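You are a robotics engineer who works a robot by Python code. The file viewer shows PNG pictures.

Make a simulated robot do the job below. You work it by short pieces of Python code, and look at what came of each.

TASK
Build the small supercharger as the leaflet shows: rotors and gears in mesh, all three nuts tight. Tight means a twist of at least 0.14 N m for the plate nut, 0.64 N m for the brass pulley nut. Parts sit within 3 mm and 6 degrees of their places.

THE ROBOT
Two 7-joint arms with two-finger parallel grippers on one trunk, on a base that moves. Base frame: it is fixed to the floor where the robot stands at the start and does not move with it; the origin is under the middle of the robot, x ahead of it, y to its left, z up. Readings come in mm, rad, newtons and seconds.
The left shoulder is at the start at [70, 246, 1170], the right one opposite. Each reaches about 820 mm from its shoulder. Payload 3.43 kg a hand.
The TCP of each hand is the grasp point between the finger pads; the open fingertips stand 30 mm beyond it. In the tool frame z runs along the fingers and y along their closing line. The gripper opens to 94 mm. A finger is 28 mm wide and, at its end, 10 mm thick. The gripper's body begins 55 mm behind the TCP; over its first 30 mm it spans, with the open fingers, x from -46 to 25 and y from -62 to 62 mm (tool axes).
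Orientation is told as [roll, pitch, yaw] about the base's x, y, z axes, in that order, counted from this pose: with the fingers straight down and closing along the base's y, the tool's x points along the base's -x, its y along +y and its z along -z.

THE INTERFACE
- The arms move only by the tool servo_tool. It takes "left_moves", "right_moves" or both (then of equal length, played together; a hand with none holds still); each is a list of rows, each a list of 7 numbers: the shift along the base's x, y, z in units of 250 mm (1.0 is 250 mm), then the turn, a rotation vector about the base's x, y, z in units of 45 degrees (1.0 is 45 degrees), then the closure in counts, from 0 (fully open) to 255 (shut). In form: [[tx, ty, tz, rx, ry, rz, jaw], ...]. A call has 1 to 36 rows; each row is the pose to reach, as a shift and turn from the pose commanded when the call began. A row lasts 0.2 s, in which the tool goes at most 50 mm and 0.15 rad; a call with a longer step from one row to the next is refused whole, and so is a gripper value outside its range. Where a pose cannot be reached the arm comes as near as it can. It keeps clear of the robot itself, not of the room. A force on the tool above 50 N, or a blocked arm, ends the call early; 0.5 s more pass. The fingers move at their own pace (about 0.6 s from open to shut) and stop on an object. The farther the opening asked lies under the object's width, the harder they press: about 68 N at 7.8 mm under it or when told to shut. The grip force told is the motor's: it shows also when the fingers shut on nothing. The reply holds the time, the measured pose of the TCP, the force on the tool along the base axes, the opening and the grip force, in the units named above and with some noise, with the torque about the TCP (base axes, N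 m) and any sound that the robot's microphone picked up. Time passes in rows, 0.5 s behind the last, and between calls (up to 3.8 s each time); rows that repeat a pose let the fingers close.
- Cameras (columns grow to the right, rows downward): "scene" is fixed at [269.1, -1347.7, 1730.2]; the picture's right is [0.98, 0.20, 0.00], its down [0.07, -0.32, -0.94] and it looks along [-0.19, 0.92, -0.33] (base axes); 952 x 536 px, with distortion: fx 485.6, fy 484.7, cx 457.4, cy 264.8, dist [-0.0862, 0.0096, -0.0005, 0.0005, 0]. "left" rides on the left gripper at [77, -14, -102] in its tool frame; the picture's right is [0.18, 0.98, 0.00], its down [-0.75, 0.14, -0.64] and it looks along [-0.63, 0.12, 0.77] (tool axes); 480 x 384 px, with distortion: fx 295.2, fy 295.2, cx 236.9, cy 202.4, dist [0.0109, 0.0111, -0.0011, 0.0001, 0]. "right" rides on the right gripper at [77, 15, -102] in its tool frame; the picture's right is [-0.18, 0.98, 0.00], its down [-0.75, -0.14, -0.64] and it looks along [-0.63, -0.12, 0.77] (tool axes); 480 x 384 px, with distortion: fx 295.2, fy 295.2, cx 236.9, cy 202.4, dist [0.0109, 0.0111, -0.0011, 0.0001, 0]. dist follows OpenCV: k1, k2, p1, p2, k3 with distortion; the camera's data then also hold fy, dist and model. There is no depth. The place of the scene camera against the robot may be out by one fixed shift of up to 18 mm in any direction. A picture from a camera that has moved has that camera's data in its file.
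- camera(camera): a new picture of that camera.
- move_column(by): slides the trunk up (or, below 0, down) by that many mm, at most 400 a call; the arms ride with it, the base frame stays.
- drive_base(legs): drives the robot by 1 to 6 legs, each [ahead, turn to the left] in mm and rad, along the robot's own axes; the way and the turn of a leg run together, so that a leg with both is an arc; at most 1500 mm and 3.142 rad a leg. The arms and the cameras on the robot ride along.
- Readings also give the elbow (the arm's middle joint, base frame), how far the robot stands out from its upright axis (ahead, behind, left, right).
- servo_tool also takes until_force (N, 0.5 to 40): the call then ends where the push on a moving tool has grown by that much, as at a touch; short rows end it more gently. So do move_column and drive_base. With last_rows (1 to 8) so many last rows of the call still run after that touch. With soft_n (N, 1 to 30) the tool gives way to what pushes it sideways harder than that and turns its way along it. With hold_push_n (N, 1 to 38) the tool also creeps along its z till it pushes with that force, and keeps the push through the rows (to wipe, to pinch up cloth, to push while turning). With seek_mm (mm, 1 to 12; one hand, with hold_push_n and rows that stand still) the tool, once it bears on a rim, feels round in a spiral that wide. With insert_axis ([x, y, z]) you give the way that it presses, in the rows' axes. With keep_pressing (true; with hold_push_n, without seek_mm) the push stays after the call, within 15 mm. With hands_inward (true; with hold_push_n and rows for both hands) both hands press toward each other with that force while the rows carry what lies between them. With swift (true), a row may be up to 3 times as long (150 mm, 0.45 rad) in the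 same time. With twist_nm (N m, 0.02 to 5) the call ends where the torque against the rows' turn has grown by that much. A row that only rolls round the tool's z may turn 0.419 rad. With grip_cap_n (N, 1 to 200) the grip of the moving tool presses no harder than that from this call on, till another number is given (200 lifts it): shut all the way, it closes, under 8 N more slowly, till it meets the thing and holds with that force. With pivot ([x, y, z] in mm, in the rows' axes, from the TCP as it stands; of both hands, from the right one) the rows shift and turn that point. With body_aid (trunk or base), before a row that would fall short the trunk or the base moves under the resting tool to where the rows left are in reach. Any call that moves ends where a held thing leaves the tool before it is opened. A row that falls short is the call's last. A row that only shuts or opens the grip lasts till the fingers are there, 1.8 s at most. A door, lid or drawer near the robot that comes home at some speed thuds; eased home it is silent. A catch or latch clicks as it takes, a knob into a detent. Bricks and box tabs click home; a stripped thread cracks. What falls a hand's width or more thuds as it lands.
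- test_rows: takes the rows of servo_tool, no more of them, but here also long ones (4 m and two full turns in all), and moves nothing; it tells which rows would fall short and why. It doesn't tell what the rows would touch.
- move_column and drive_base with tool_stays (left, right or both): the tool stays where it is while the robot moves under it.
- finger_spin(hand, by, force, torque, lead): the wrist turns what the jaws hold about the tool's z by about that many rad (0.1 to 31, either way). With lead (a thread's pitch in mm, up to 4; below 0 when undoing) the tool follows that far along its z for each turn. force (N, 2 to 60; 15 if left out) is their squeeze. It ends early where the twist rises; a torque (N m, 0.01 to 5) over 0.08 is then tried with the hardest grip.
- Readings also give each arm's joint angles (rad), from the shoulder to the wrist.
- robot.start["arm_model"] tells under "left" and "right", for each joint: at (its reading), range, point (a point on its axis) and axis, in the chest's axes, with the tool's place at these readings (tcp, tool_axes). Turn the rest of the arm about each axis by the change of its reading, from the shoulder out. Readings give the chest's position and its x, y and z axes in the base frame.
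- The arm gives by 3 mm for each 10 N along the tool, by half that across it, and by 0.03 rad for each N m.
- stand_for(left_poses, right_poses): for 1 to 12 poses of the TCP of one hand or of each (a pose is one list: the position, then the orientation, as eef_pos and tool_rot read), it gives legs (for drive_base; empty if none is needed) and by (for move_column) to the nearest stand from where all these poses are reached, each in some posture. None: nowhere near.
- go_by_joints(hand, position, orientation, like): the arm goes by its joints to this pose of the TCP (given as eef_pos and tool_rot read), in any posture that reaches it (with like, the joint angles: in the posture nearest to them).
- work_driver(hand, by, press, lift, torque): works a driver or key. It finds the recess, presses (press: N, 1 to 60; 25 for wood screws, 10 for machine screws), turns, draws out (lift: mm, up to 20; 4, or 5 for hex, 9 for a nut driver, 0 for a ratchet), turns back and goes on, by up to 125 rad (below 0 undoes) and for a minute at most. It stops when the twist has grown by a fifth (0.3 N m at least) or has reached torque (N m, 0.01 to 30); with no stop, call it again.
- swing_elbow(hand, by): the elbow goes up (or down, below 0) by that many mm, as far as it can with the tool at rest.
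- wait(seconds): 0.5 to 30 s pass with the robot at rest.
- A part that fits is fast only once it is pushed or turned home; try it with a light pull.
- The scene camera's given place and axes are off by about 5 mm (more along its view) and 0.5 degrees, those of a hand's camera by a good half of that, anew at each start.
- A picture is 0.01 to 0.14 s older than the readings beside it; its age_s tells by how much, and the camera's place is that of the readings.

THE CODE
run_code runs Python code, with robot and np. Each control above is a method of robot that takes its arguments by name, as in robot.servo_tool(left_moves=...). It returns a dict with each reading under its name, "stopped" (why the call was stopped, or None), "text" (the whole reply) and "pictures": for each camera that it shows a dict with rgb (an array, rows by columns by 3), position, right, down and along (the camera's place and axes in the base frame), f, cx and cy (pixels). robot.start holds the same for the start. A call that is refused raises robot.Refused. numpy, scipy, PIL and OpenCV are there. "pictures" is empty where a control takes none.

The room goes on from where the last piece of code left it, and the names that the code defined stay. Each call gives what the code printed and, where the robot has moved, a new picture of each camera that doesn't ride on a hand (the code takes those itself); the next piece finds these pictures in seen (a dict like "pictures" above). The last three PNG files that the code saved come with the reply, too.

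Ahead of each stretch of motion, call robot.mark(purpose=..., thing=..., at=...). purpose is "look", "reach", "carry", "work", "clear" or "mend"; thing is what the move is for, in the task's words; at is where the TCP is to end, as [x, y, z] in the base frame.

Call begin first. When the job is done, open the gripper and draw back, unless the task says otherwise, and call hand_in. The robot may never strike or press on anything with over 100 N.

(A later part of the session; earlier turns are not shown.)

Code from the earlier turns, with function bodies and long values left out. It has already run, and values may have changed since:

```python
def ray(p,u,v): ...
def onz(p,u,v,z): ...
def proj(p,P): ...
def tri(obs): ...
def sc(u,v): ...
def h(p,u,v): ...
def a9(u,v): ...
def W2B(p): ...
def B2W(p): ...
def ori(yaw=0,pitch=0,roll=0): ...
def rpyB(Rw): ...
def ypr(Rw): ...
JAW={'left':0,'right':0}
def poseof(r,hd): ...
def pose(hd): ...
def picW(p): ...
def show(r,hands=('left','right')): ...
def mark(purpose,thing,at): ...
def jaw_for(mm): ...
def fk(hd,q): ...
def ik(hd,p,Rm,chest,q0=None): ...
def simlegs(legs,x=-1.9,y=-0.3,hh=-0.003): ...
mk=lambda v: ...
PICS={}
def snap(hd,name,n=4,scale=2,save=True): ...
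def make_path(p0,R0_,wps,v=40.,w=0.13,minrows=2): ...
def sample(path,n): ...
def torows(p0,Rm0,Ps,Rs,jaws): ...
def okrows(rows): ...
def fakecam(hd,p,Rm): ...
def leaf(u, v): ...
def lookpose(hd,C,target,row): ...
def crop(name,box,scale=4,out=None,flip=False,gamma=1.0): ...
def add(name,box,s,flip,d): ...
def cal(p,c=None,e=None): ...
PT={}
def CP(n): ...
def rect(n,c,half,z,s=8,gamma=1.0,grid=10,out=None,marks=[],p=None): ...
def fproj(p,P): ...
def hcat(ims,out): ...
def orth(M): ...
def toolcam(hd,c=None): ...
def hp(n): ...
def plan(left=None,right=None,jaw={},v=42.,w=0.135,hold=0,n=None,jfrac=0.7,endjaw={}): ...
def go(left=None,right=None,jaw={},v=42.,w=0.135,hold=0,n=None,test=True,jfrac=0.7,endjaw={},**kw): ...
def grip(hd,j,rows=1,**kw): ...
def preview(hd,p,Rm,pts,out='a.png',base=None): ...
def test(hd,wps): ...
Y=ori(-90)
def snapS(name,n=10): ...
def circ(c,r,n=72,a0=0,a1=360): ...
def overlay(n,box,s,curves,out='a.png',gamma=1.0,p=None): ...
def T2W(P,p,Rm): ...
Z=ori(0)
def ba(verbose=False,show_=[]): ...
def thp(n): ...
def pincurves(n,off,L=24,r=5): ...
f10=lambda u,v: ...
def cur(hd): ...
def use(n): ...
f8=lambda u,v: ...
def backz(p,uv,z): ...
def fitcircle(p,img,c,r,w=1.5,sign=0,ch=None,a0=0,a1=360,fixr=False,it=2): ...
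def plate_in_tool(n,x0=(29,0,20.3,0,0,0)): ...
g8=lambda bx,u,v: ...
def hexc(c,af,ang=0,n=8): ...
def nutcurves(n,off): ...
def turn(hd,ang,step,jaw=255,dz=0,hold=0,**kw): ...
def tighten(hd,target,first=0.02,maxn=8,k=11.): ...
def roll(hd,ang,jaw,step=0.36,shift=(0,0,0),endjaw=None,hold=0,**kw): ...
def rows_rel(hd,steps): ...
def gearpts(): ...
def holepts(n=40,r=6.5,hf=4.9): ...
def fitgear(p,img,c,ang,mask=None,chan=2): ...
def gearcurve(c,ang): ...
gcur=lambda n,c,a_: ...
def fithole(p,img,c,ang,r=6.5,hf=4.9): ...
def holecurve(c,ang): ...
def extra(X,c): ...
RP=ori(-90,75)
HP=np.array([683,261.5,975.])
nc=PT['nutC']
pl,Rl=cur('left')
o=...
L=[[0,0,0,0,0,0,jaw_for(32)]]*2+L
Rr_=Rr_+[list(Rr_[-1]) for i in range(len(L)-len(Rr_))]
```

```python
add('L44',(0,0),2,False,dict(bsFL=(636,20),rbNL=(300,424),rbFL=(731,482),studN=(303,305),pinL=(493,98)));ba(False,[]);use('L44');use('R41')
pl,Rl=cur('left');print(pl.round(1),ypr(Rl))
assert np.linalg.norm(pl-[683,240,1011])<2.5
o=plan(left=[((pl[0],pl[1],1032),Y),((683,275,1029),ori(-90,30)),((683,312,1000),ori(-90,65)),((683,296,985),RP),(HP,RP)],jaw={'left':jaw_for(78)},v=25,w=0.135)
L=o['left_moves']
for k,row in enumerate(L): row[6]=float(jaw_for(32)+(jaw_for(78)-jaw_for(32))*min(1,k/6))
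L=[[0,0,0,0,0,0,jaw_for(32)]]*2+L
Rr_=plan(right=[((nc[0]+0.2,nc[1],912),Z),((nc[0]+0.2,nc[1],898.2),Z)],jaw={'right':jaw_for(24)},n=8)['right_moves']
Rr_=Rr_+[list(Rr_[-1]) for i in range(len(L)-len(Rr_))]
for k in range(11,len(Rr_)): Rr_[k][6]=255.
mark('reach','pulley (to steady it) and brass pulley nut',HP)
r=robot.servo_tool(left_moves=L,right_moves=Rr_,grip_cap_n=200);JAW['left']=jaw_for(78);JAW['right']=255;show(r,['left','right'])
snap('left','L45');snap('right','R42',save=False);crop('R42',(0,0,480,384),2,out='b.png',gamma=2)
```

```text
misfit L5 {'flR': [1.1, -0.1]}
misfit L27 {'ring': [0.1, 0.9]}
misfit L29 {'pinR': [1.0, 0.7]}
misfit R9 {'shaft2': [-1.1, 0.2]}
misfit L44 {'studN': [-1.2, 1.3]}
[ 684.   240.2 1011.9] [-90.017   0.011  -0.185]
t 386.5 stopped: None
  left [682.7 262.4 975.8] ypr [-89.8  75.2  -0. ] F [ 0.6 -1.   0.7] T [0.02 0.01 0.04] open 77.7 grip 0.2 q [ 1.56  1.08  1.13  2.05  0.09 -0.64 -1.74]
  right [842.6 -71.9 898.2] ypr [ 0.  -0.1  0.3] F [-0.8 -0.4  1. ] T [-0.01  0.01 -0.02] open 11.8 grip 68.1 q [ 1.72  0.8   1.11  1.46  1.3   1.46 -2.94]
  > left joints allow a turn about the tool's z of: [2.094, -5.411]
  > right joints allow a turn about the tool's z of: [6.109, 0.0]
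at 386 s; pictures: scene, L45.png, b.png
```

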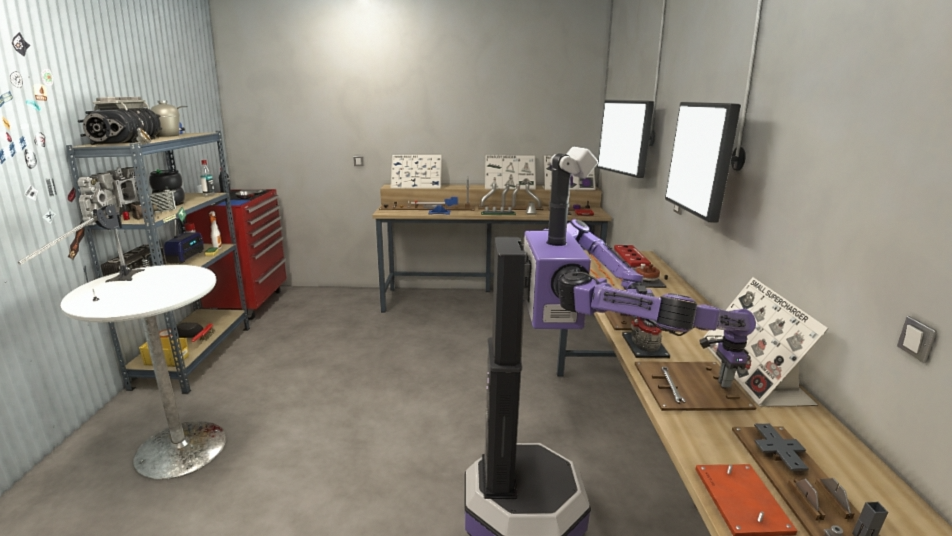

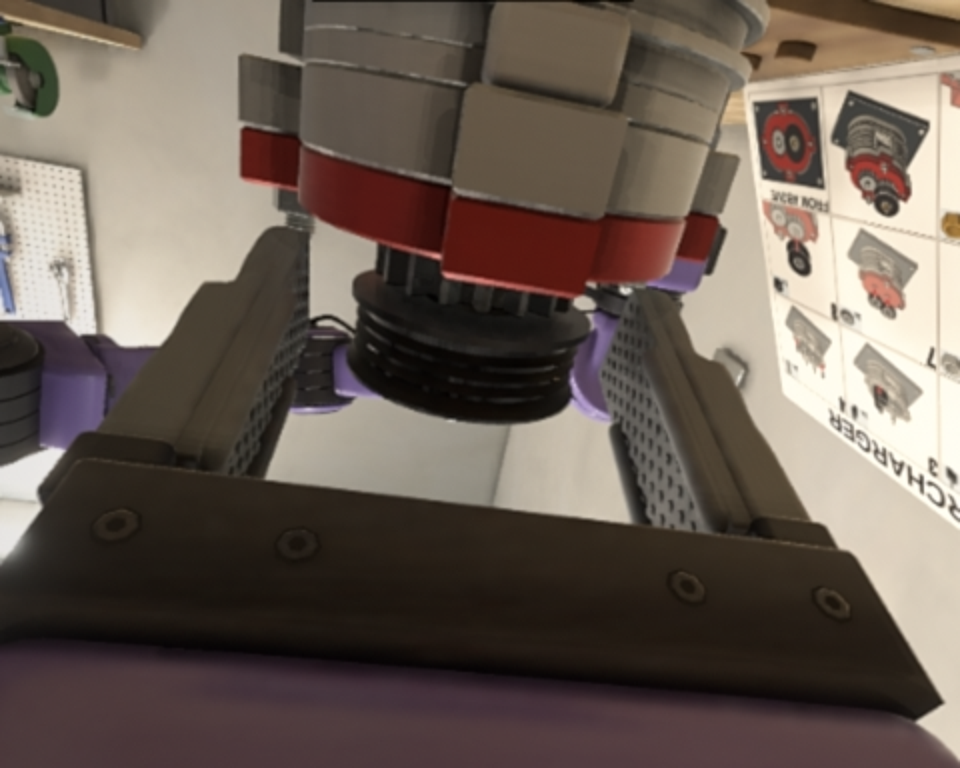

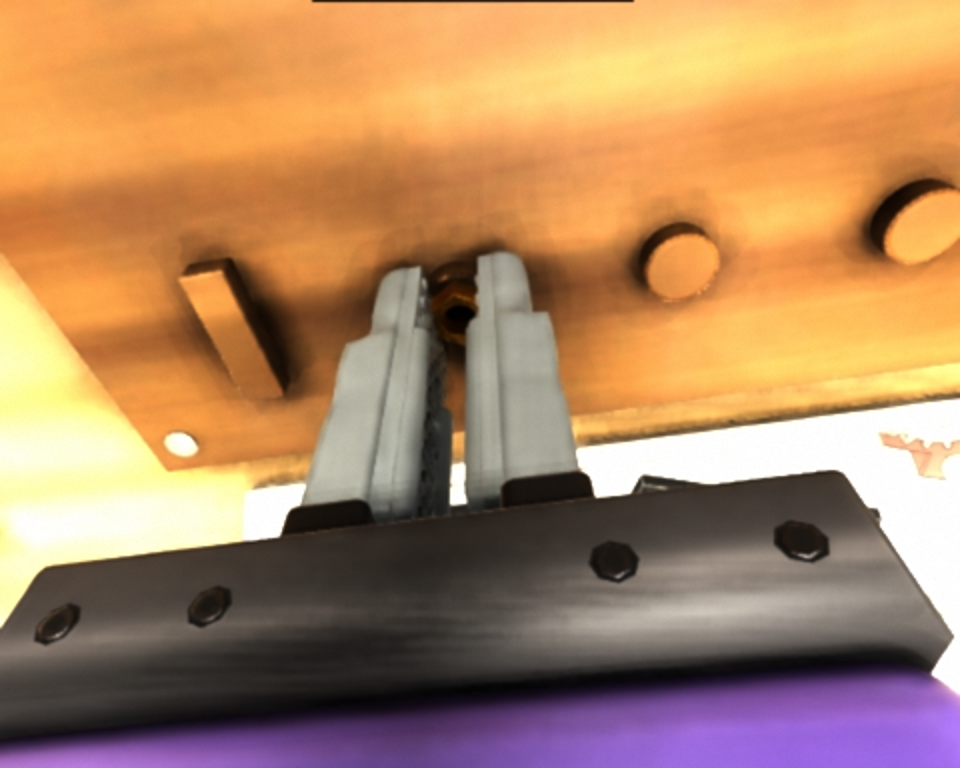

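```python
c=[683,239.8]
im1=overlay('L45',(100,60,380,260),4,[circ(c+[961],29),circ(c+[981.3],29),circ(c+[995],4,24)],out='a.png',gamma=0.6)
im2=overlay('R42',(200,120,260,190),12,nutcurves('R42',np.array([0,0,24.3])),out='b.png',gamma=1.0)
print(thp('L45')[0],thp('R42')[0])
```

```text
[682.078 260.079 975.638] [843.392 -72.89  896.798]
at 386 s; pictures: a.png, b.png
```

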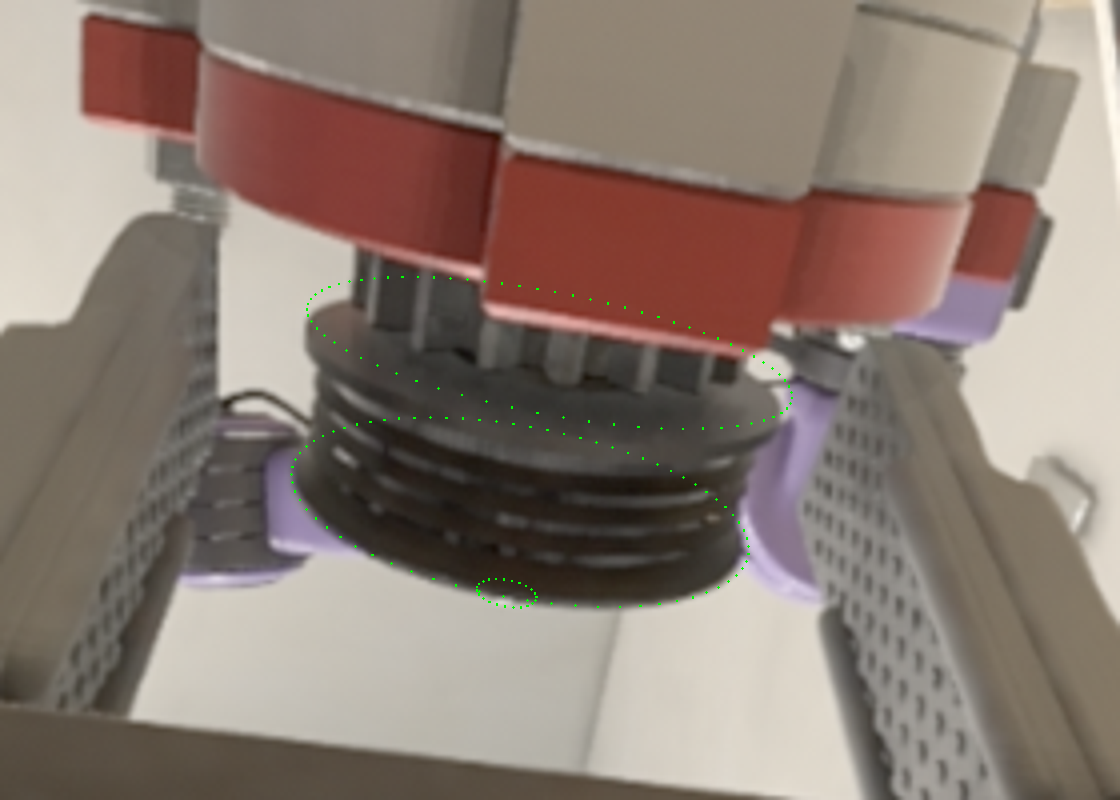

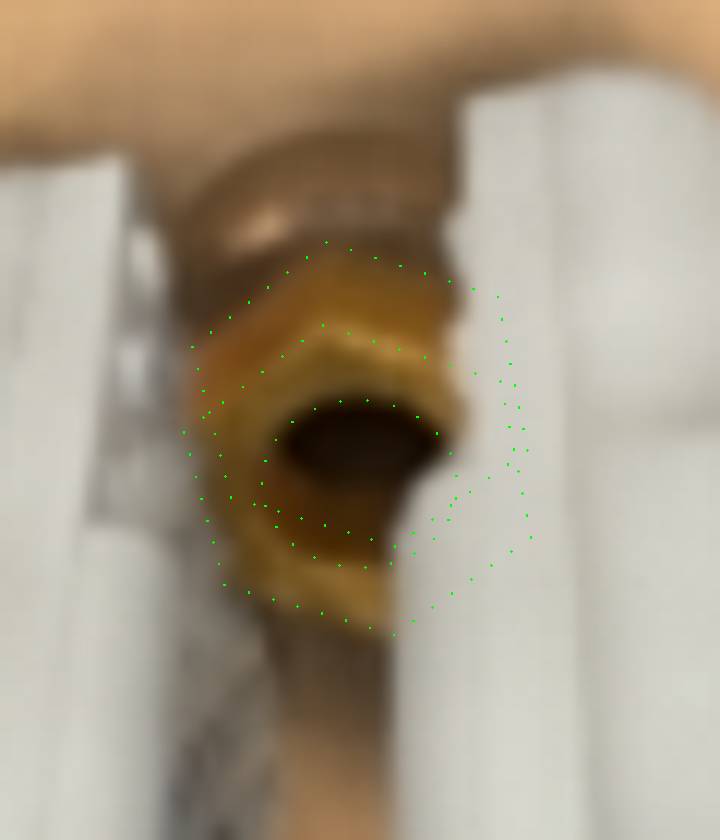

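```python
ims=[]
for n in ['L38','L39','L40']:
    p=CP(n);uv=fproj(p,np.array([[683,230,965.]]))[0];print(n,uv,p['position'].round())
    if 0<uv[0]<480 and 0<uv[1]<384:
        box=(int(uv[0]-50),int(uv[1]-40),int(uv[0]+50),int(uv[1]+40))
        ims.append(overlay(n,box,6,[circ(c+[959.6],24,36),circ(c+[981.3],29,36)],out=None,gamma=0.6))
hcat(ims).save('a.png') if ims else None
crop('L45',(360,30,480,130),8,out='b.png',flip=True)
```

```text
L38 [200.839 174.762] [ 686.  555. 1064.]
L39 [ 38.722 432.392] [ 784.  549. 1030.]
L40 [  7.014 505.632] [784. 549. 992.]
Traceback (most recent call last):
  File "code115", line 7, in <module>
    hcat(ims).save('a.png') if ims else None
    ~~~~^^^^^
TypeError: hcat() missing 1 required positional argument: 'out'
at 386 s; pictures: none, as the robot has not moved
```

```python
hcat(ims,'a.png')
crop('L45',(360,30,480,130),8,out='b.png',flip=True)
for n in ['R36','R37','R38','R39']:
    print(n,thp(n)[0].round(1),ypr(thp(n)[1]).round())
crop('R37',(0,0,480,384),2,out='c.png',gamma=1.5)
```

```text
R36 [ 774.3 -113.3  891.2] [-74.   0.  -0.]
R37 [ 682.2  239.1 1033.8] [-90.   0.   0.]
R38 [683.9 239.4 992.1] [-90.  -0.  -0.]
R39 [685.  238.5 991.7] [-90.  -0.  -0.]
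at 386 s; pictures: a.png, b.png, c.png
```

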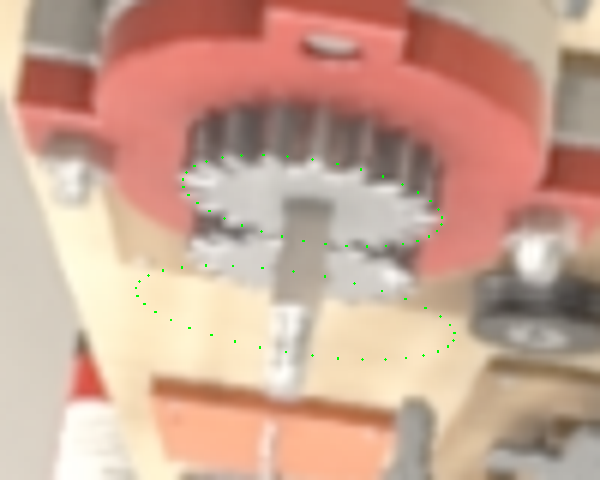

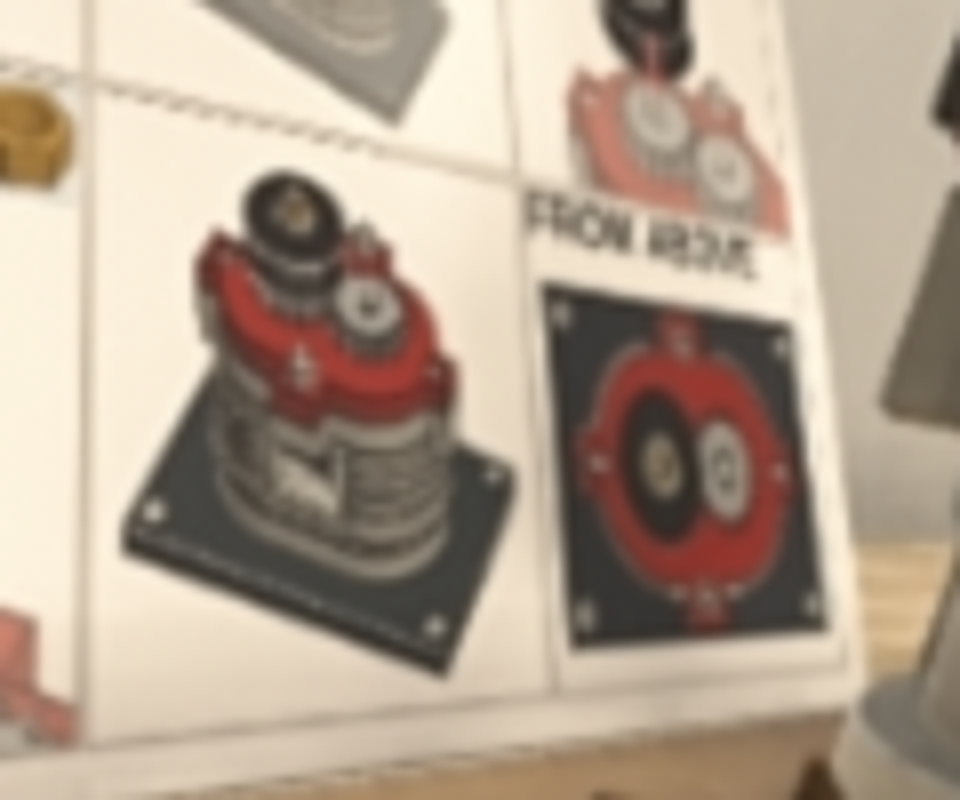

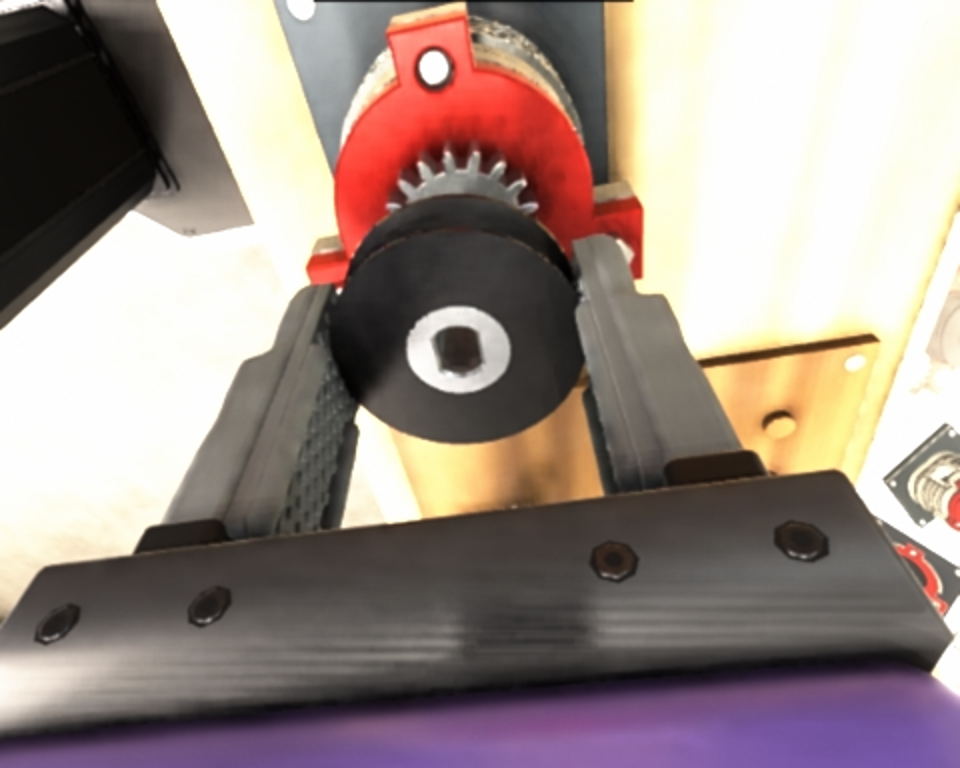

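```python
pr,Rr=cur('right')
Rn=ori(-15)
o=plan(right=[(pr+[0,0,8],Z),(pr+[-2,2,40],Z),((790,40,1025),ori(-6)),((700,212,1052),Rn),((683,239.8,1035),Rn)],v=38)
Rr_=o['right_moves']
sh=[float(x) for x in W2B(np.array([0.9,0,0]))/250]
L=[sh+[0,0,0,float(jaw_for(78)+(255-jaw_for(78))*min(1,(k+1)/8))] for k in range(len(Rr_))]
t=robot.test_rows(left_moves=L,right_moves=Rr_)['text'];print(len(L),t)
assert 'every row is in reach' in t
mark('carry','brass pulley nut',(683,239.8,1035))
r=robot.servo_tool(left_moves=L,right_moves=Rr_);JAW['left']=255;show(r,['left','right'])
snap('left','L46');snap('right','R43',save=False);crop('R43',(0,0,480,384),2,out='b.png',gamma=1.5)
```

```text
13 every row is in reach
t 389.4 stopped: None
  left [683.6 261.2 974.6] ypr [-89.6  75.1  -0.2] F [ 0.3 -1.7  0.3] T [-0.03 -0.02  0.01] open 55.8 grip 67.3 q [ 1.56  1.08  1.13  2.05  0.09 -0.64 -1.74]
  right [ 682.   239.4 1036.5] ypr [-14.9   0.3  -0.2] F [-0.5  0.1  0.1] T [0.01 0.02 0.01] open 11.8 grip 67.9 q [ 1.92  0.24  1.39  1.74  1.36  1.72 -1.95]
  > left joints allow a turn about the tool's z of: [2.094, -5.411]
  > right joints allow a turn about the tool's z of: [5.585, -1.047]
at 389 s; pictures: scene, L46.png, b.png
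```

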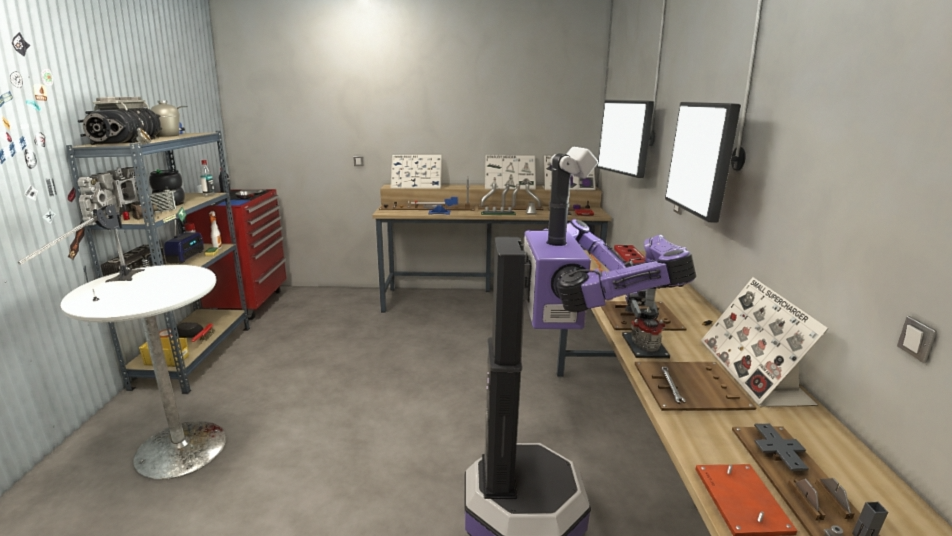

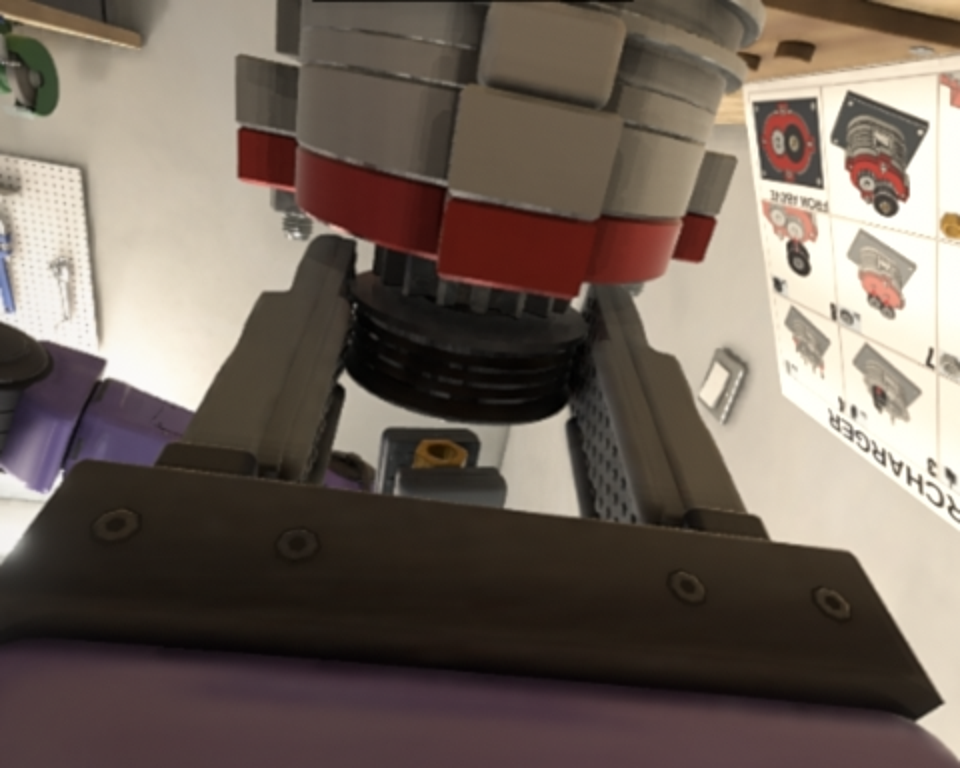

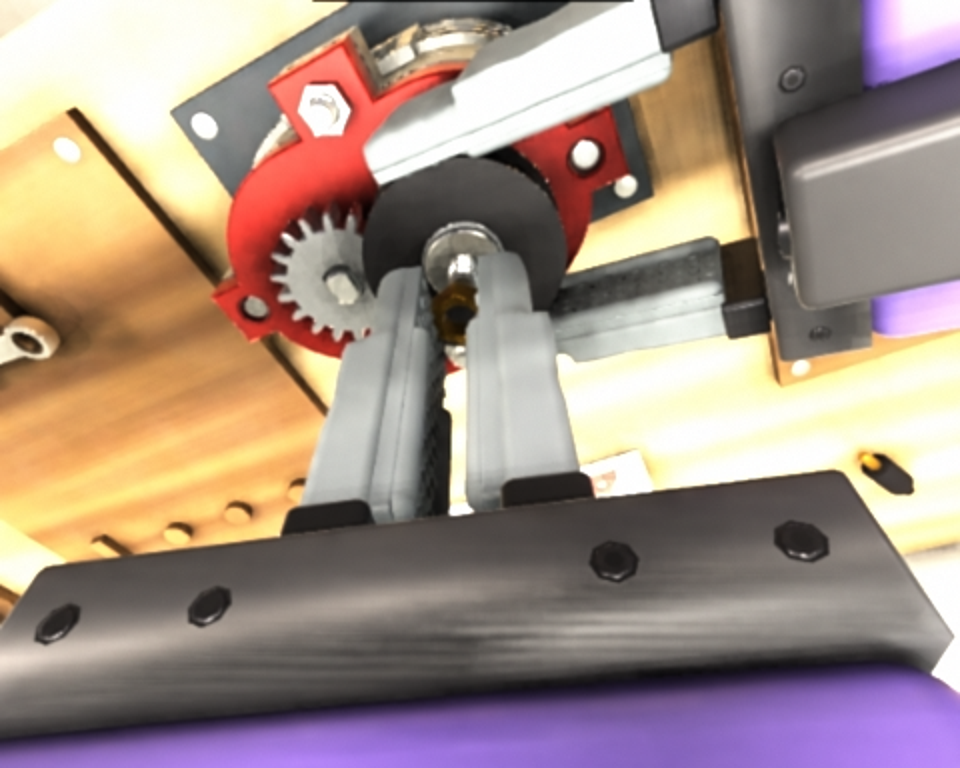

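```python
add('R43',(0,0),2,False,dict(bsNR=(204,125),rbNL=(66,149),bsFL=(625,186),pinL=(586,154),lbFR=(800,368)));ba(False,[]);use('R43')
print(thp('R43')[0].round(2),ypr(thp('R43')[1]))
c=[683,239.85]
overlay('R43',(170,70,300,200),7,[circ(c+[981.3],29),circ(c+[995],3.3,24),circ(c+[983.8],10.75,36)]+nutcurves('R43',np.array([0,0,24.3])),out='a.png',gamma=1.2)
snapS('S4')
crop('S0',(640,280,780,370),5,out='b.png');crop('S4',(640,280,780,370),5,out='c.png')
```

```text
misfit L5 {'flR': [1.1, -0.1]}
misfit L27 {'ring': [0.1, 0.9]}
misfit L29 {'pinR': [1.0, 0.7]}
misfit R9 {'shaft2': [-1.1, 0.2]}
misfit L44 {'studN': [-1.1, 1.3]}
[ 683.17  239.55 1036.47] [-14.803   0.182  -0.297]
at 389 s; pictures: a.png, b.png, c.png
```

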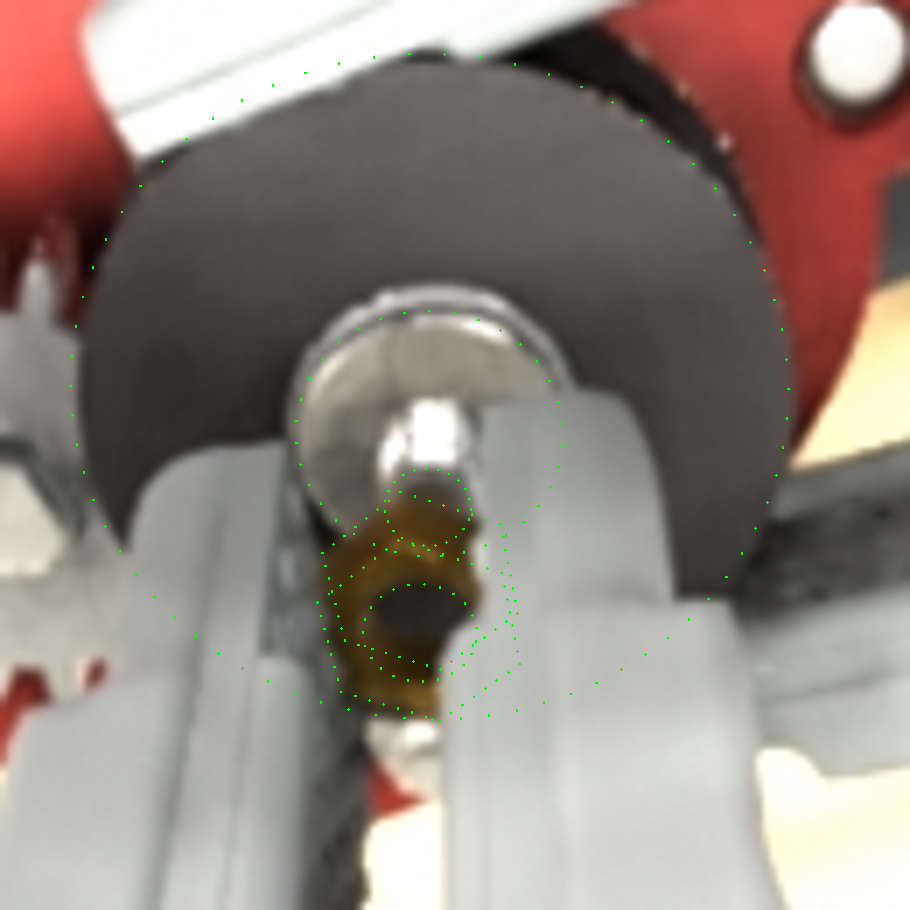

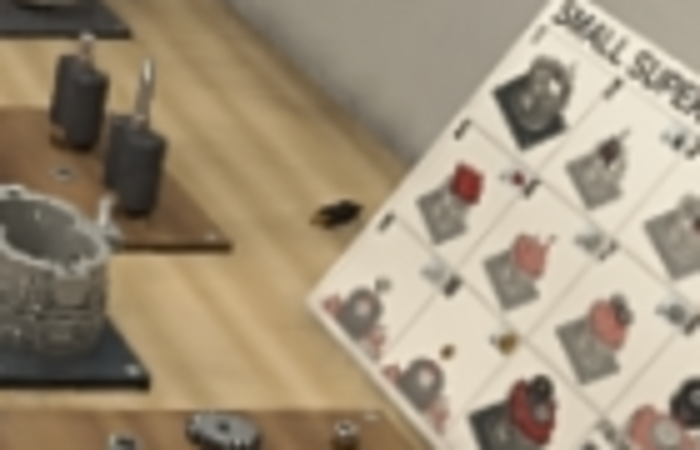

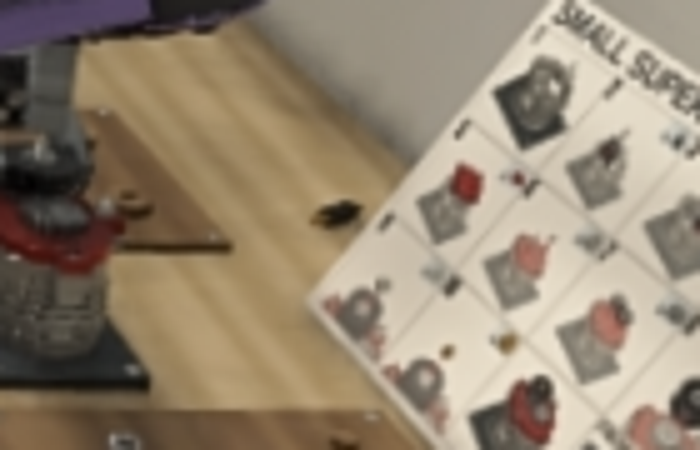

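```python
use('R43')
mark('carry','brass pulley nut',(683,239.8,1020))
r=go(right=[((683.0,239.8,1030),Rn),((683.0,239.8,1014),Rn)],v=2.2,until_force=4)
snap('right','R44',save=False);crop('R44',(0,0,480,384),2,out='b.png',gamma=1.5)
```

```text
t 392.0 stopped: stopped in row 10 (right hand): the force on the tool changed by as much as was asked; the commanded pose now lies on the row's line, as far along as the tool got
  right [ 682.9  240.1 1021.1] ypr [-15.3   0.    0.2] F [-0.7  1.7  0.5] T [-0.01  0.03  0.02] open 11.8 grip 67.9 q [ 1.88  0.24  1.38  1.75  1.34  1.68 -1.92]
  > right joints allow a turn about the tool's z of: [5.76, -1.047]
  > stopped in row 10 (right hand): the force on the tool changed by as much as was asked; the commanded pose now lies on the row's line, as far along as the tool got
   cam-pose right [ 683.3  240.2 1020.9] [-15.35   0.03   0.21]
at 392 s; pictures: scene, b.png
```

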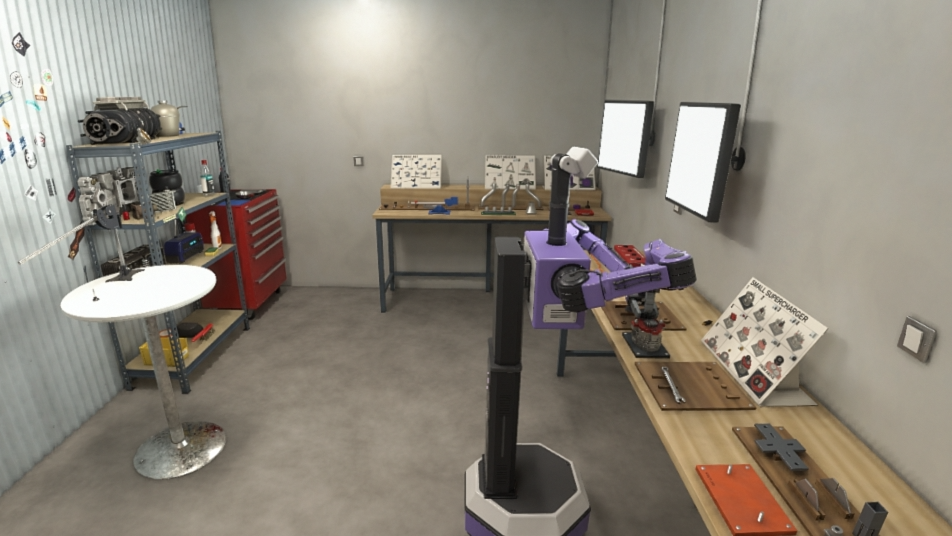

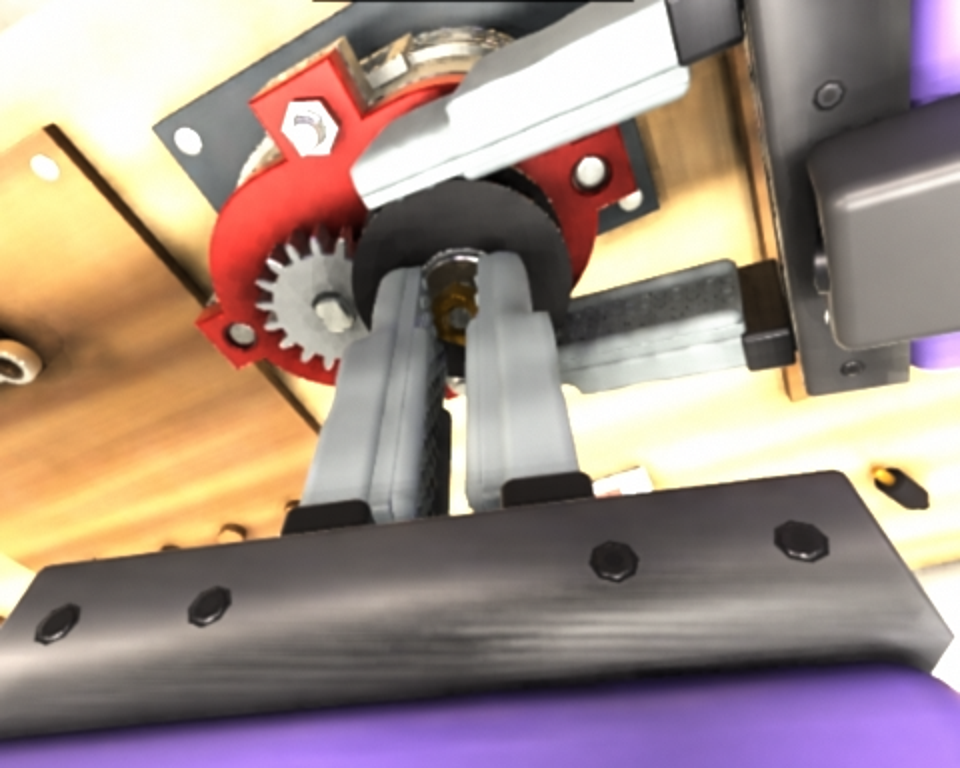

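```python
add('R44',(0,0),2,False,dict(bsNR=(187,142),rbNL=(44,167),pinL=(591,172)));ba(False,[]);use('R44')
pr,Rr=cur('right');print(pr.round(2),ypr(Rr))
print(test('right',[(pr,ori(-15-40*k)) for k in range(1,7)]))
mark('work','brass pulley nut',(683,239.8,1015))
r=roll('right',np.radians(240),255,step=0.3,shift=(0,0,-1.4),twist_nm=0.2)
show(r,['left'])
snap('right','R45',save=False);crop('R45',(0,0,480,384),2,out='b.png',gamma=1.5)
```

```text
misfit L5 {'flR': [1.1, -0.1]}
misfit L27 {'ring': [0.1, 0.9]}
misfit L29 {'pinR': [1.0, 0.7]}
misfit R9 {'shaft2': [-1.1, 0.2]}
misfit L44 {'studN': [-1.1, 1.3]}
[ 683.26  239.5  1020.5 ] [-15.385   0.049   0.23 ]
right hand would fall short: row 5, 6 (row 5: joint 7 at its end (1 is at the shoulder); short by 0.0 mm and 1.693 rad; another posture of the arm reaches the last pose; with body_aid the robot looks for a place from which the rows are in reach)
t 395.6 stopped: None
  right [ 682.9  240.3 1020.5] ypr [104.7  -0.2  -0.1] F [0.2 0.9 0.3] T [-0.04  0.01  0.  ] open 11.8 grip 67.6 q [1.58 0.26 1.67 1.75 0.91 2.05 2.14]
  > right joints allow a turn about the tool's z of: [1.571, -5.236]
   elbow [ 631.  -91. 1178.]
t 395.6 stopped: None
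  left [683.6 261.  974.6] ypr [-89.6  75.1  -0.1] F [-1.1 -1.4  0.9] T [-0.01  0.   -0.01] open 55.8 grip 67.8 q [ 1.57  1.08  1.13  2.05  0.09 -0.64 -1.74]
  > right joints allow a turn about the tool's z of: [1.571, -5.236]
at 396 s; pictures: scene, b.png
```

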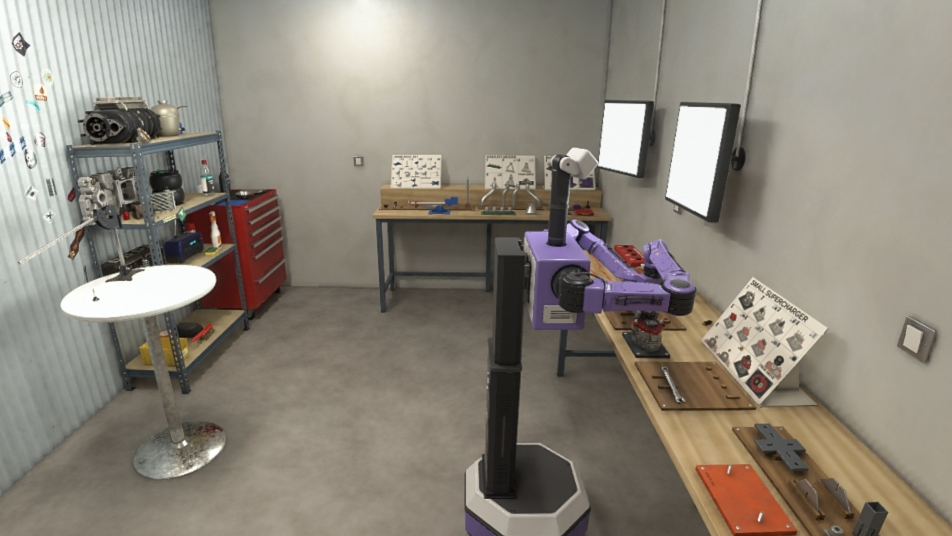

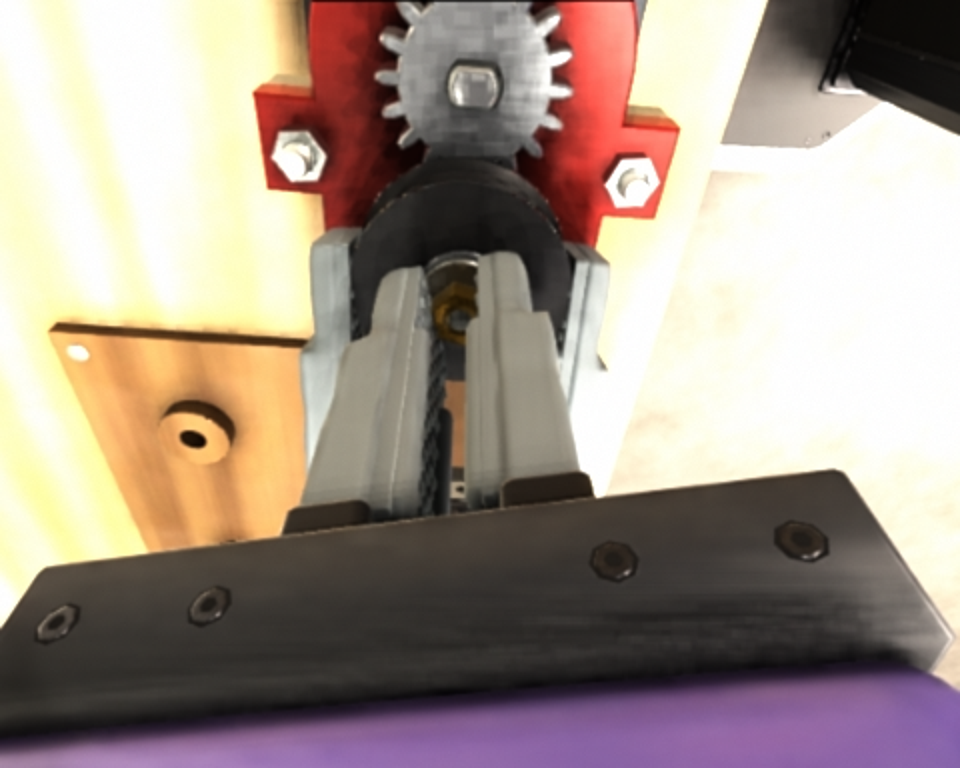

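```python
def vroll(hd,ang,jaw,step=0.36,shift=(0,0,0),endjaw=None,startjaw=False,hold=0,**kw):
    "roll about the vertical (positive = clockwise from above), eased"
    ax=np.array([0,0,-1.]);n=max(2,int(np.ceil(abs(ang)/step+1.2)))
    k=np.arange(n)+.5;wt=np.minimum(1,np.minimum(k/1.0,(n-k)/1.3));u=np.cumsum(wt)/wt.sum()
    rows=[[float(x) for x in np.r_[W2B(np.array(shift,float))*t/250,ax*ang*t/(np.pi/4),jaw]] for t in u]
    if startjaw: rows=[[0,0,0,0,0,0,float(jaw)]]+rows
    rows+=[list(rows[-1]) for i in range(hold)]
    if endjaw is not None: rows.append(rows[-1][:6]+[float(endjaw)])
    r=robot.servo_tool(**{hd+'_moves':rows},**kw);JAW[hd]=jaw if endjaw is None or r['stopped'] else endjaw
    show(r,[hd]);return r
A=np.radians(240);TURN=[A]
def stroke(back_shift=(0,0,0),step=0.34,tw=0.2,ang=A):
    r=vroll('right',-A,jaw_for(22),step=0.38,shift=back_shift,startjaw=True,endjaw=255)
    if r['stopped']: return r
    r=vroll('right',ang,255,step=step,shift=(0,0,-1.25*ang/2/np.pi),twist_nm=tw);TURN.append(ang);return r
r=stroke((0,0,0.7))
if not r['stopped']: r=stroke()
snap('right','R46',save=False)
hcat([overlay(n,(200,115,260,190),9,nutcurves(n,np.array([0,0,24.3])),out=None,gamma=0.9) for n in ('R45','R46')],'a.png')
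crop('R46',(0,0,480,384),2,out='b.png',gamma=1.5)
```

```text
t 399.5 stopped: None
  right [ 682.4  240.5 1020.9] ypr [-15.2   0.1  -0.3] F [-0.5 -1.4  1.6] T [-0.07  0.    0.01] open 11.8 grip 68.4 q [ 1.91  0.23  1.36  1.74  1.37  1.67 -1.92]
  > right joints allow a turn about the tool's z of: [5.76, -1.047]
t 402.9 stopped: None
  right [ 683.3  238.6 1020.1] ypr [104.6  -0.2  -0.4] F [ 1.4 -2.1  0.5] T [-0.2   0.02  0.02] open 11.8 grip 67.7 q [1.6  0.26 1.65 1.75 0.93 2.03 2.15]
  > right joints allow a turn about the tool's z of: [1.571, -5.236]
t 406.8 stopped: None
  right [ 682.7  240.5 1018.5] ypr [-15.3  -0.1  -0.2] F [-0.3 -1.5  0.9] T [0.   0.06 0.01] open 11.8 grip 67.6 q [ 1.9   0.23  1.35  1.74  1.37  1.66 -1.91]
  > right joints allow a turn about the tool's z of: [5.76, -1.047]
t 410.2 stopped: None
  right [ 682.9  239.2 1018.1] ypr [104.5  -0.3  -0.1] F [ 0.2 -2.8 -0.1] T [-0.06  0.01  0.02] open 11.8 grip 68.0 q [1.57 0.26 1.66 1.75 0.9  2.04 2.14]
  > right joints allow a turn about the tool's z of: [1.571, -5.236]
at 410 s; pictures: scene, a.png, b.png
```

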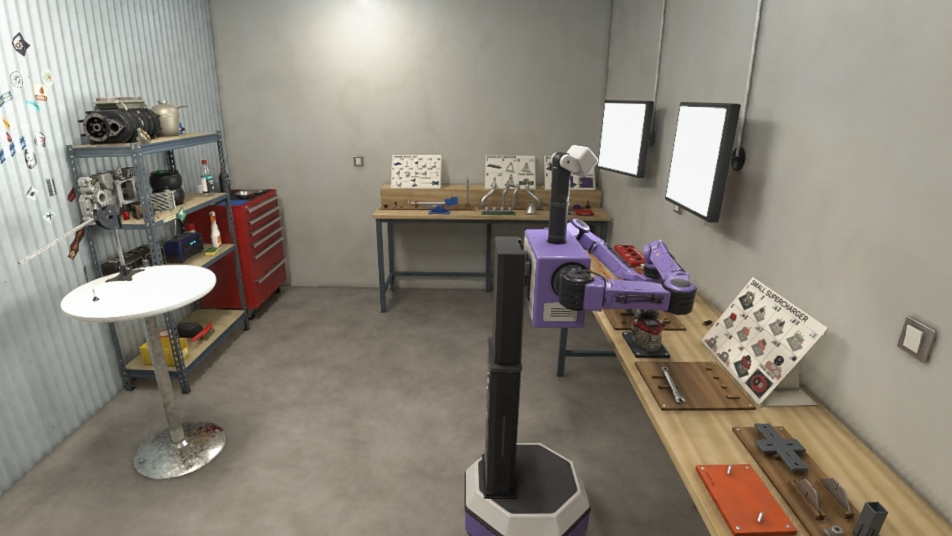

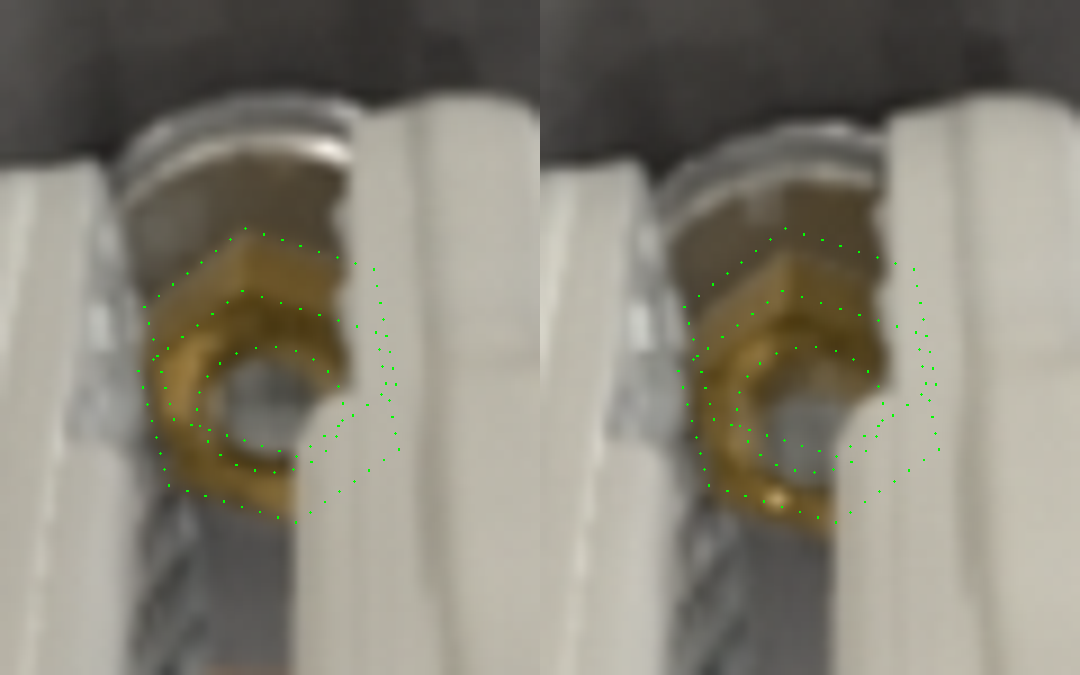

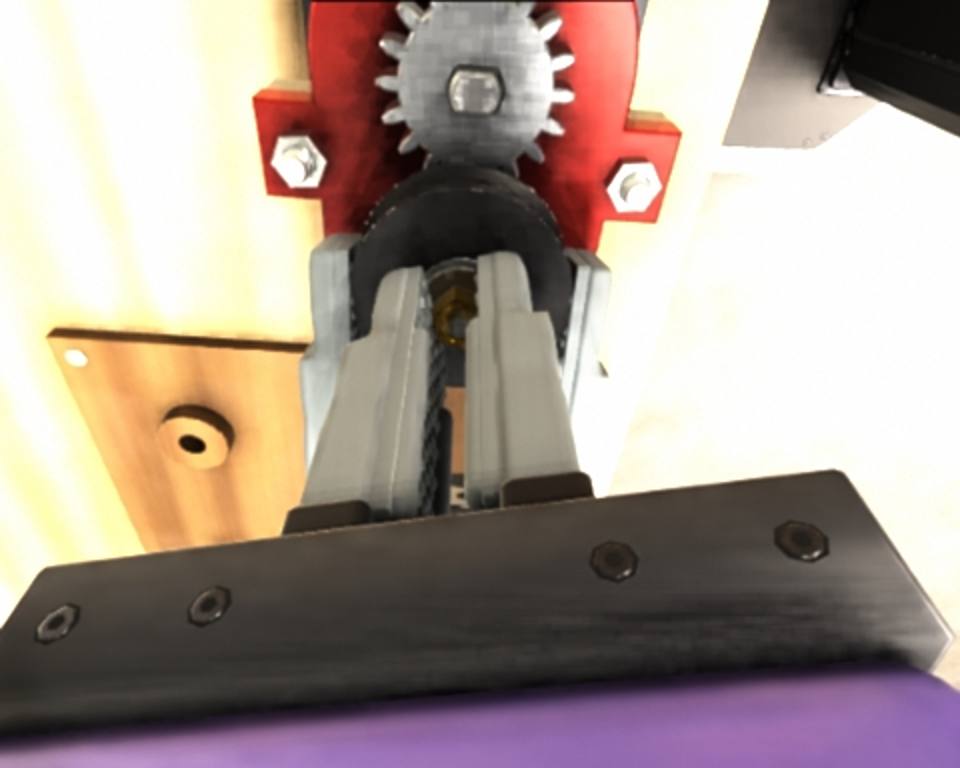

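```python
from scipy.optimize import least_squares
def lm(n,names,box=10,s=12,gamma=1.5):
    ims=[]
    for k in names:
        uv=fproj(CP(n),np.array([PT[k]]))[0];b=(int(uv[0]-box),int(uv[1]-box),int(uv[0]+box),int(uv[1]+box))
        rr={'shaft2':4.5,'studN':3.3,'studF':3.3}.get(k,4.5)
        ims.append(overlay(n,b,s,[circ(PT[k],rr,20),[PT[k]]],out=None,gamma=gamma));print(k,b)
    return ims
add('R45',(0,0),2,False,dict(lbFR=(78,353),shaft2=(476,91),studF=(294,166),studN=(635,190)))
add('R46',(0,0),2,False,dict(lbFR=(76,358),shaft2=(476,95),studF=(293,171),studN=(637,194)))
ba(False,[])
for n in ('R44','R45','R46'): print(n,thp(n)[0].round(2),ypr(thp(n)[1]).round(2))
def nutfix(n,z,ang=None):
    a=ypr(thp(n)[1])[0] if ang is None else ang
    return [hexc([683,239.85,z],13,a),hexc([683,239.85,z-6.8],13,a),circ([683,239.85,995],3.2,20),circ([683,239.85,983.8],10.75,36)]
hcat([overlay('R45',(200,115,260,190),9,nutfix('R45',996),out=None,gamma=0.8),overlay('R46',(200,115,260,190),9,nutfix('R46',994.4),out=None,gamma=0.8)],'a.png')
hcat(lm('R46',['lbFR','shaft2','studF','studN'],16,8),'b.png')
```

```text
misfit L5 {'flR': [1.1, -0.2]}
misfit L27 {'ring': [0.1, 0.9]}
misfit R9 {'shaft2': [-1.1, 0.1]}
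misfit L44 {'studN': [-1.0, 1.3]}
misfit R45 {'shaft2': [-1.1, -0.3]}
R44 [ 683.29  239.51 1020.43] [-15.38   0.05   0.23]
R45 [ 683.18  240.05 1019.72] [104.64  -0.16  -0.21]
R46 [ 683.77  239.55 1018.1 ] [104.49  -0.16   0.11]
lbFR (21, 162, 53, 194)
shaft2 (220, 31, 252, 63)
studF (130, 69, 162, 101)
studN (302, 80, 334, 112)
at 410 s; pictures: a.png, b.png
```

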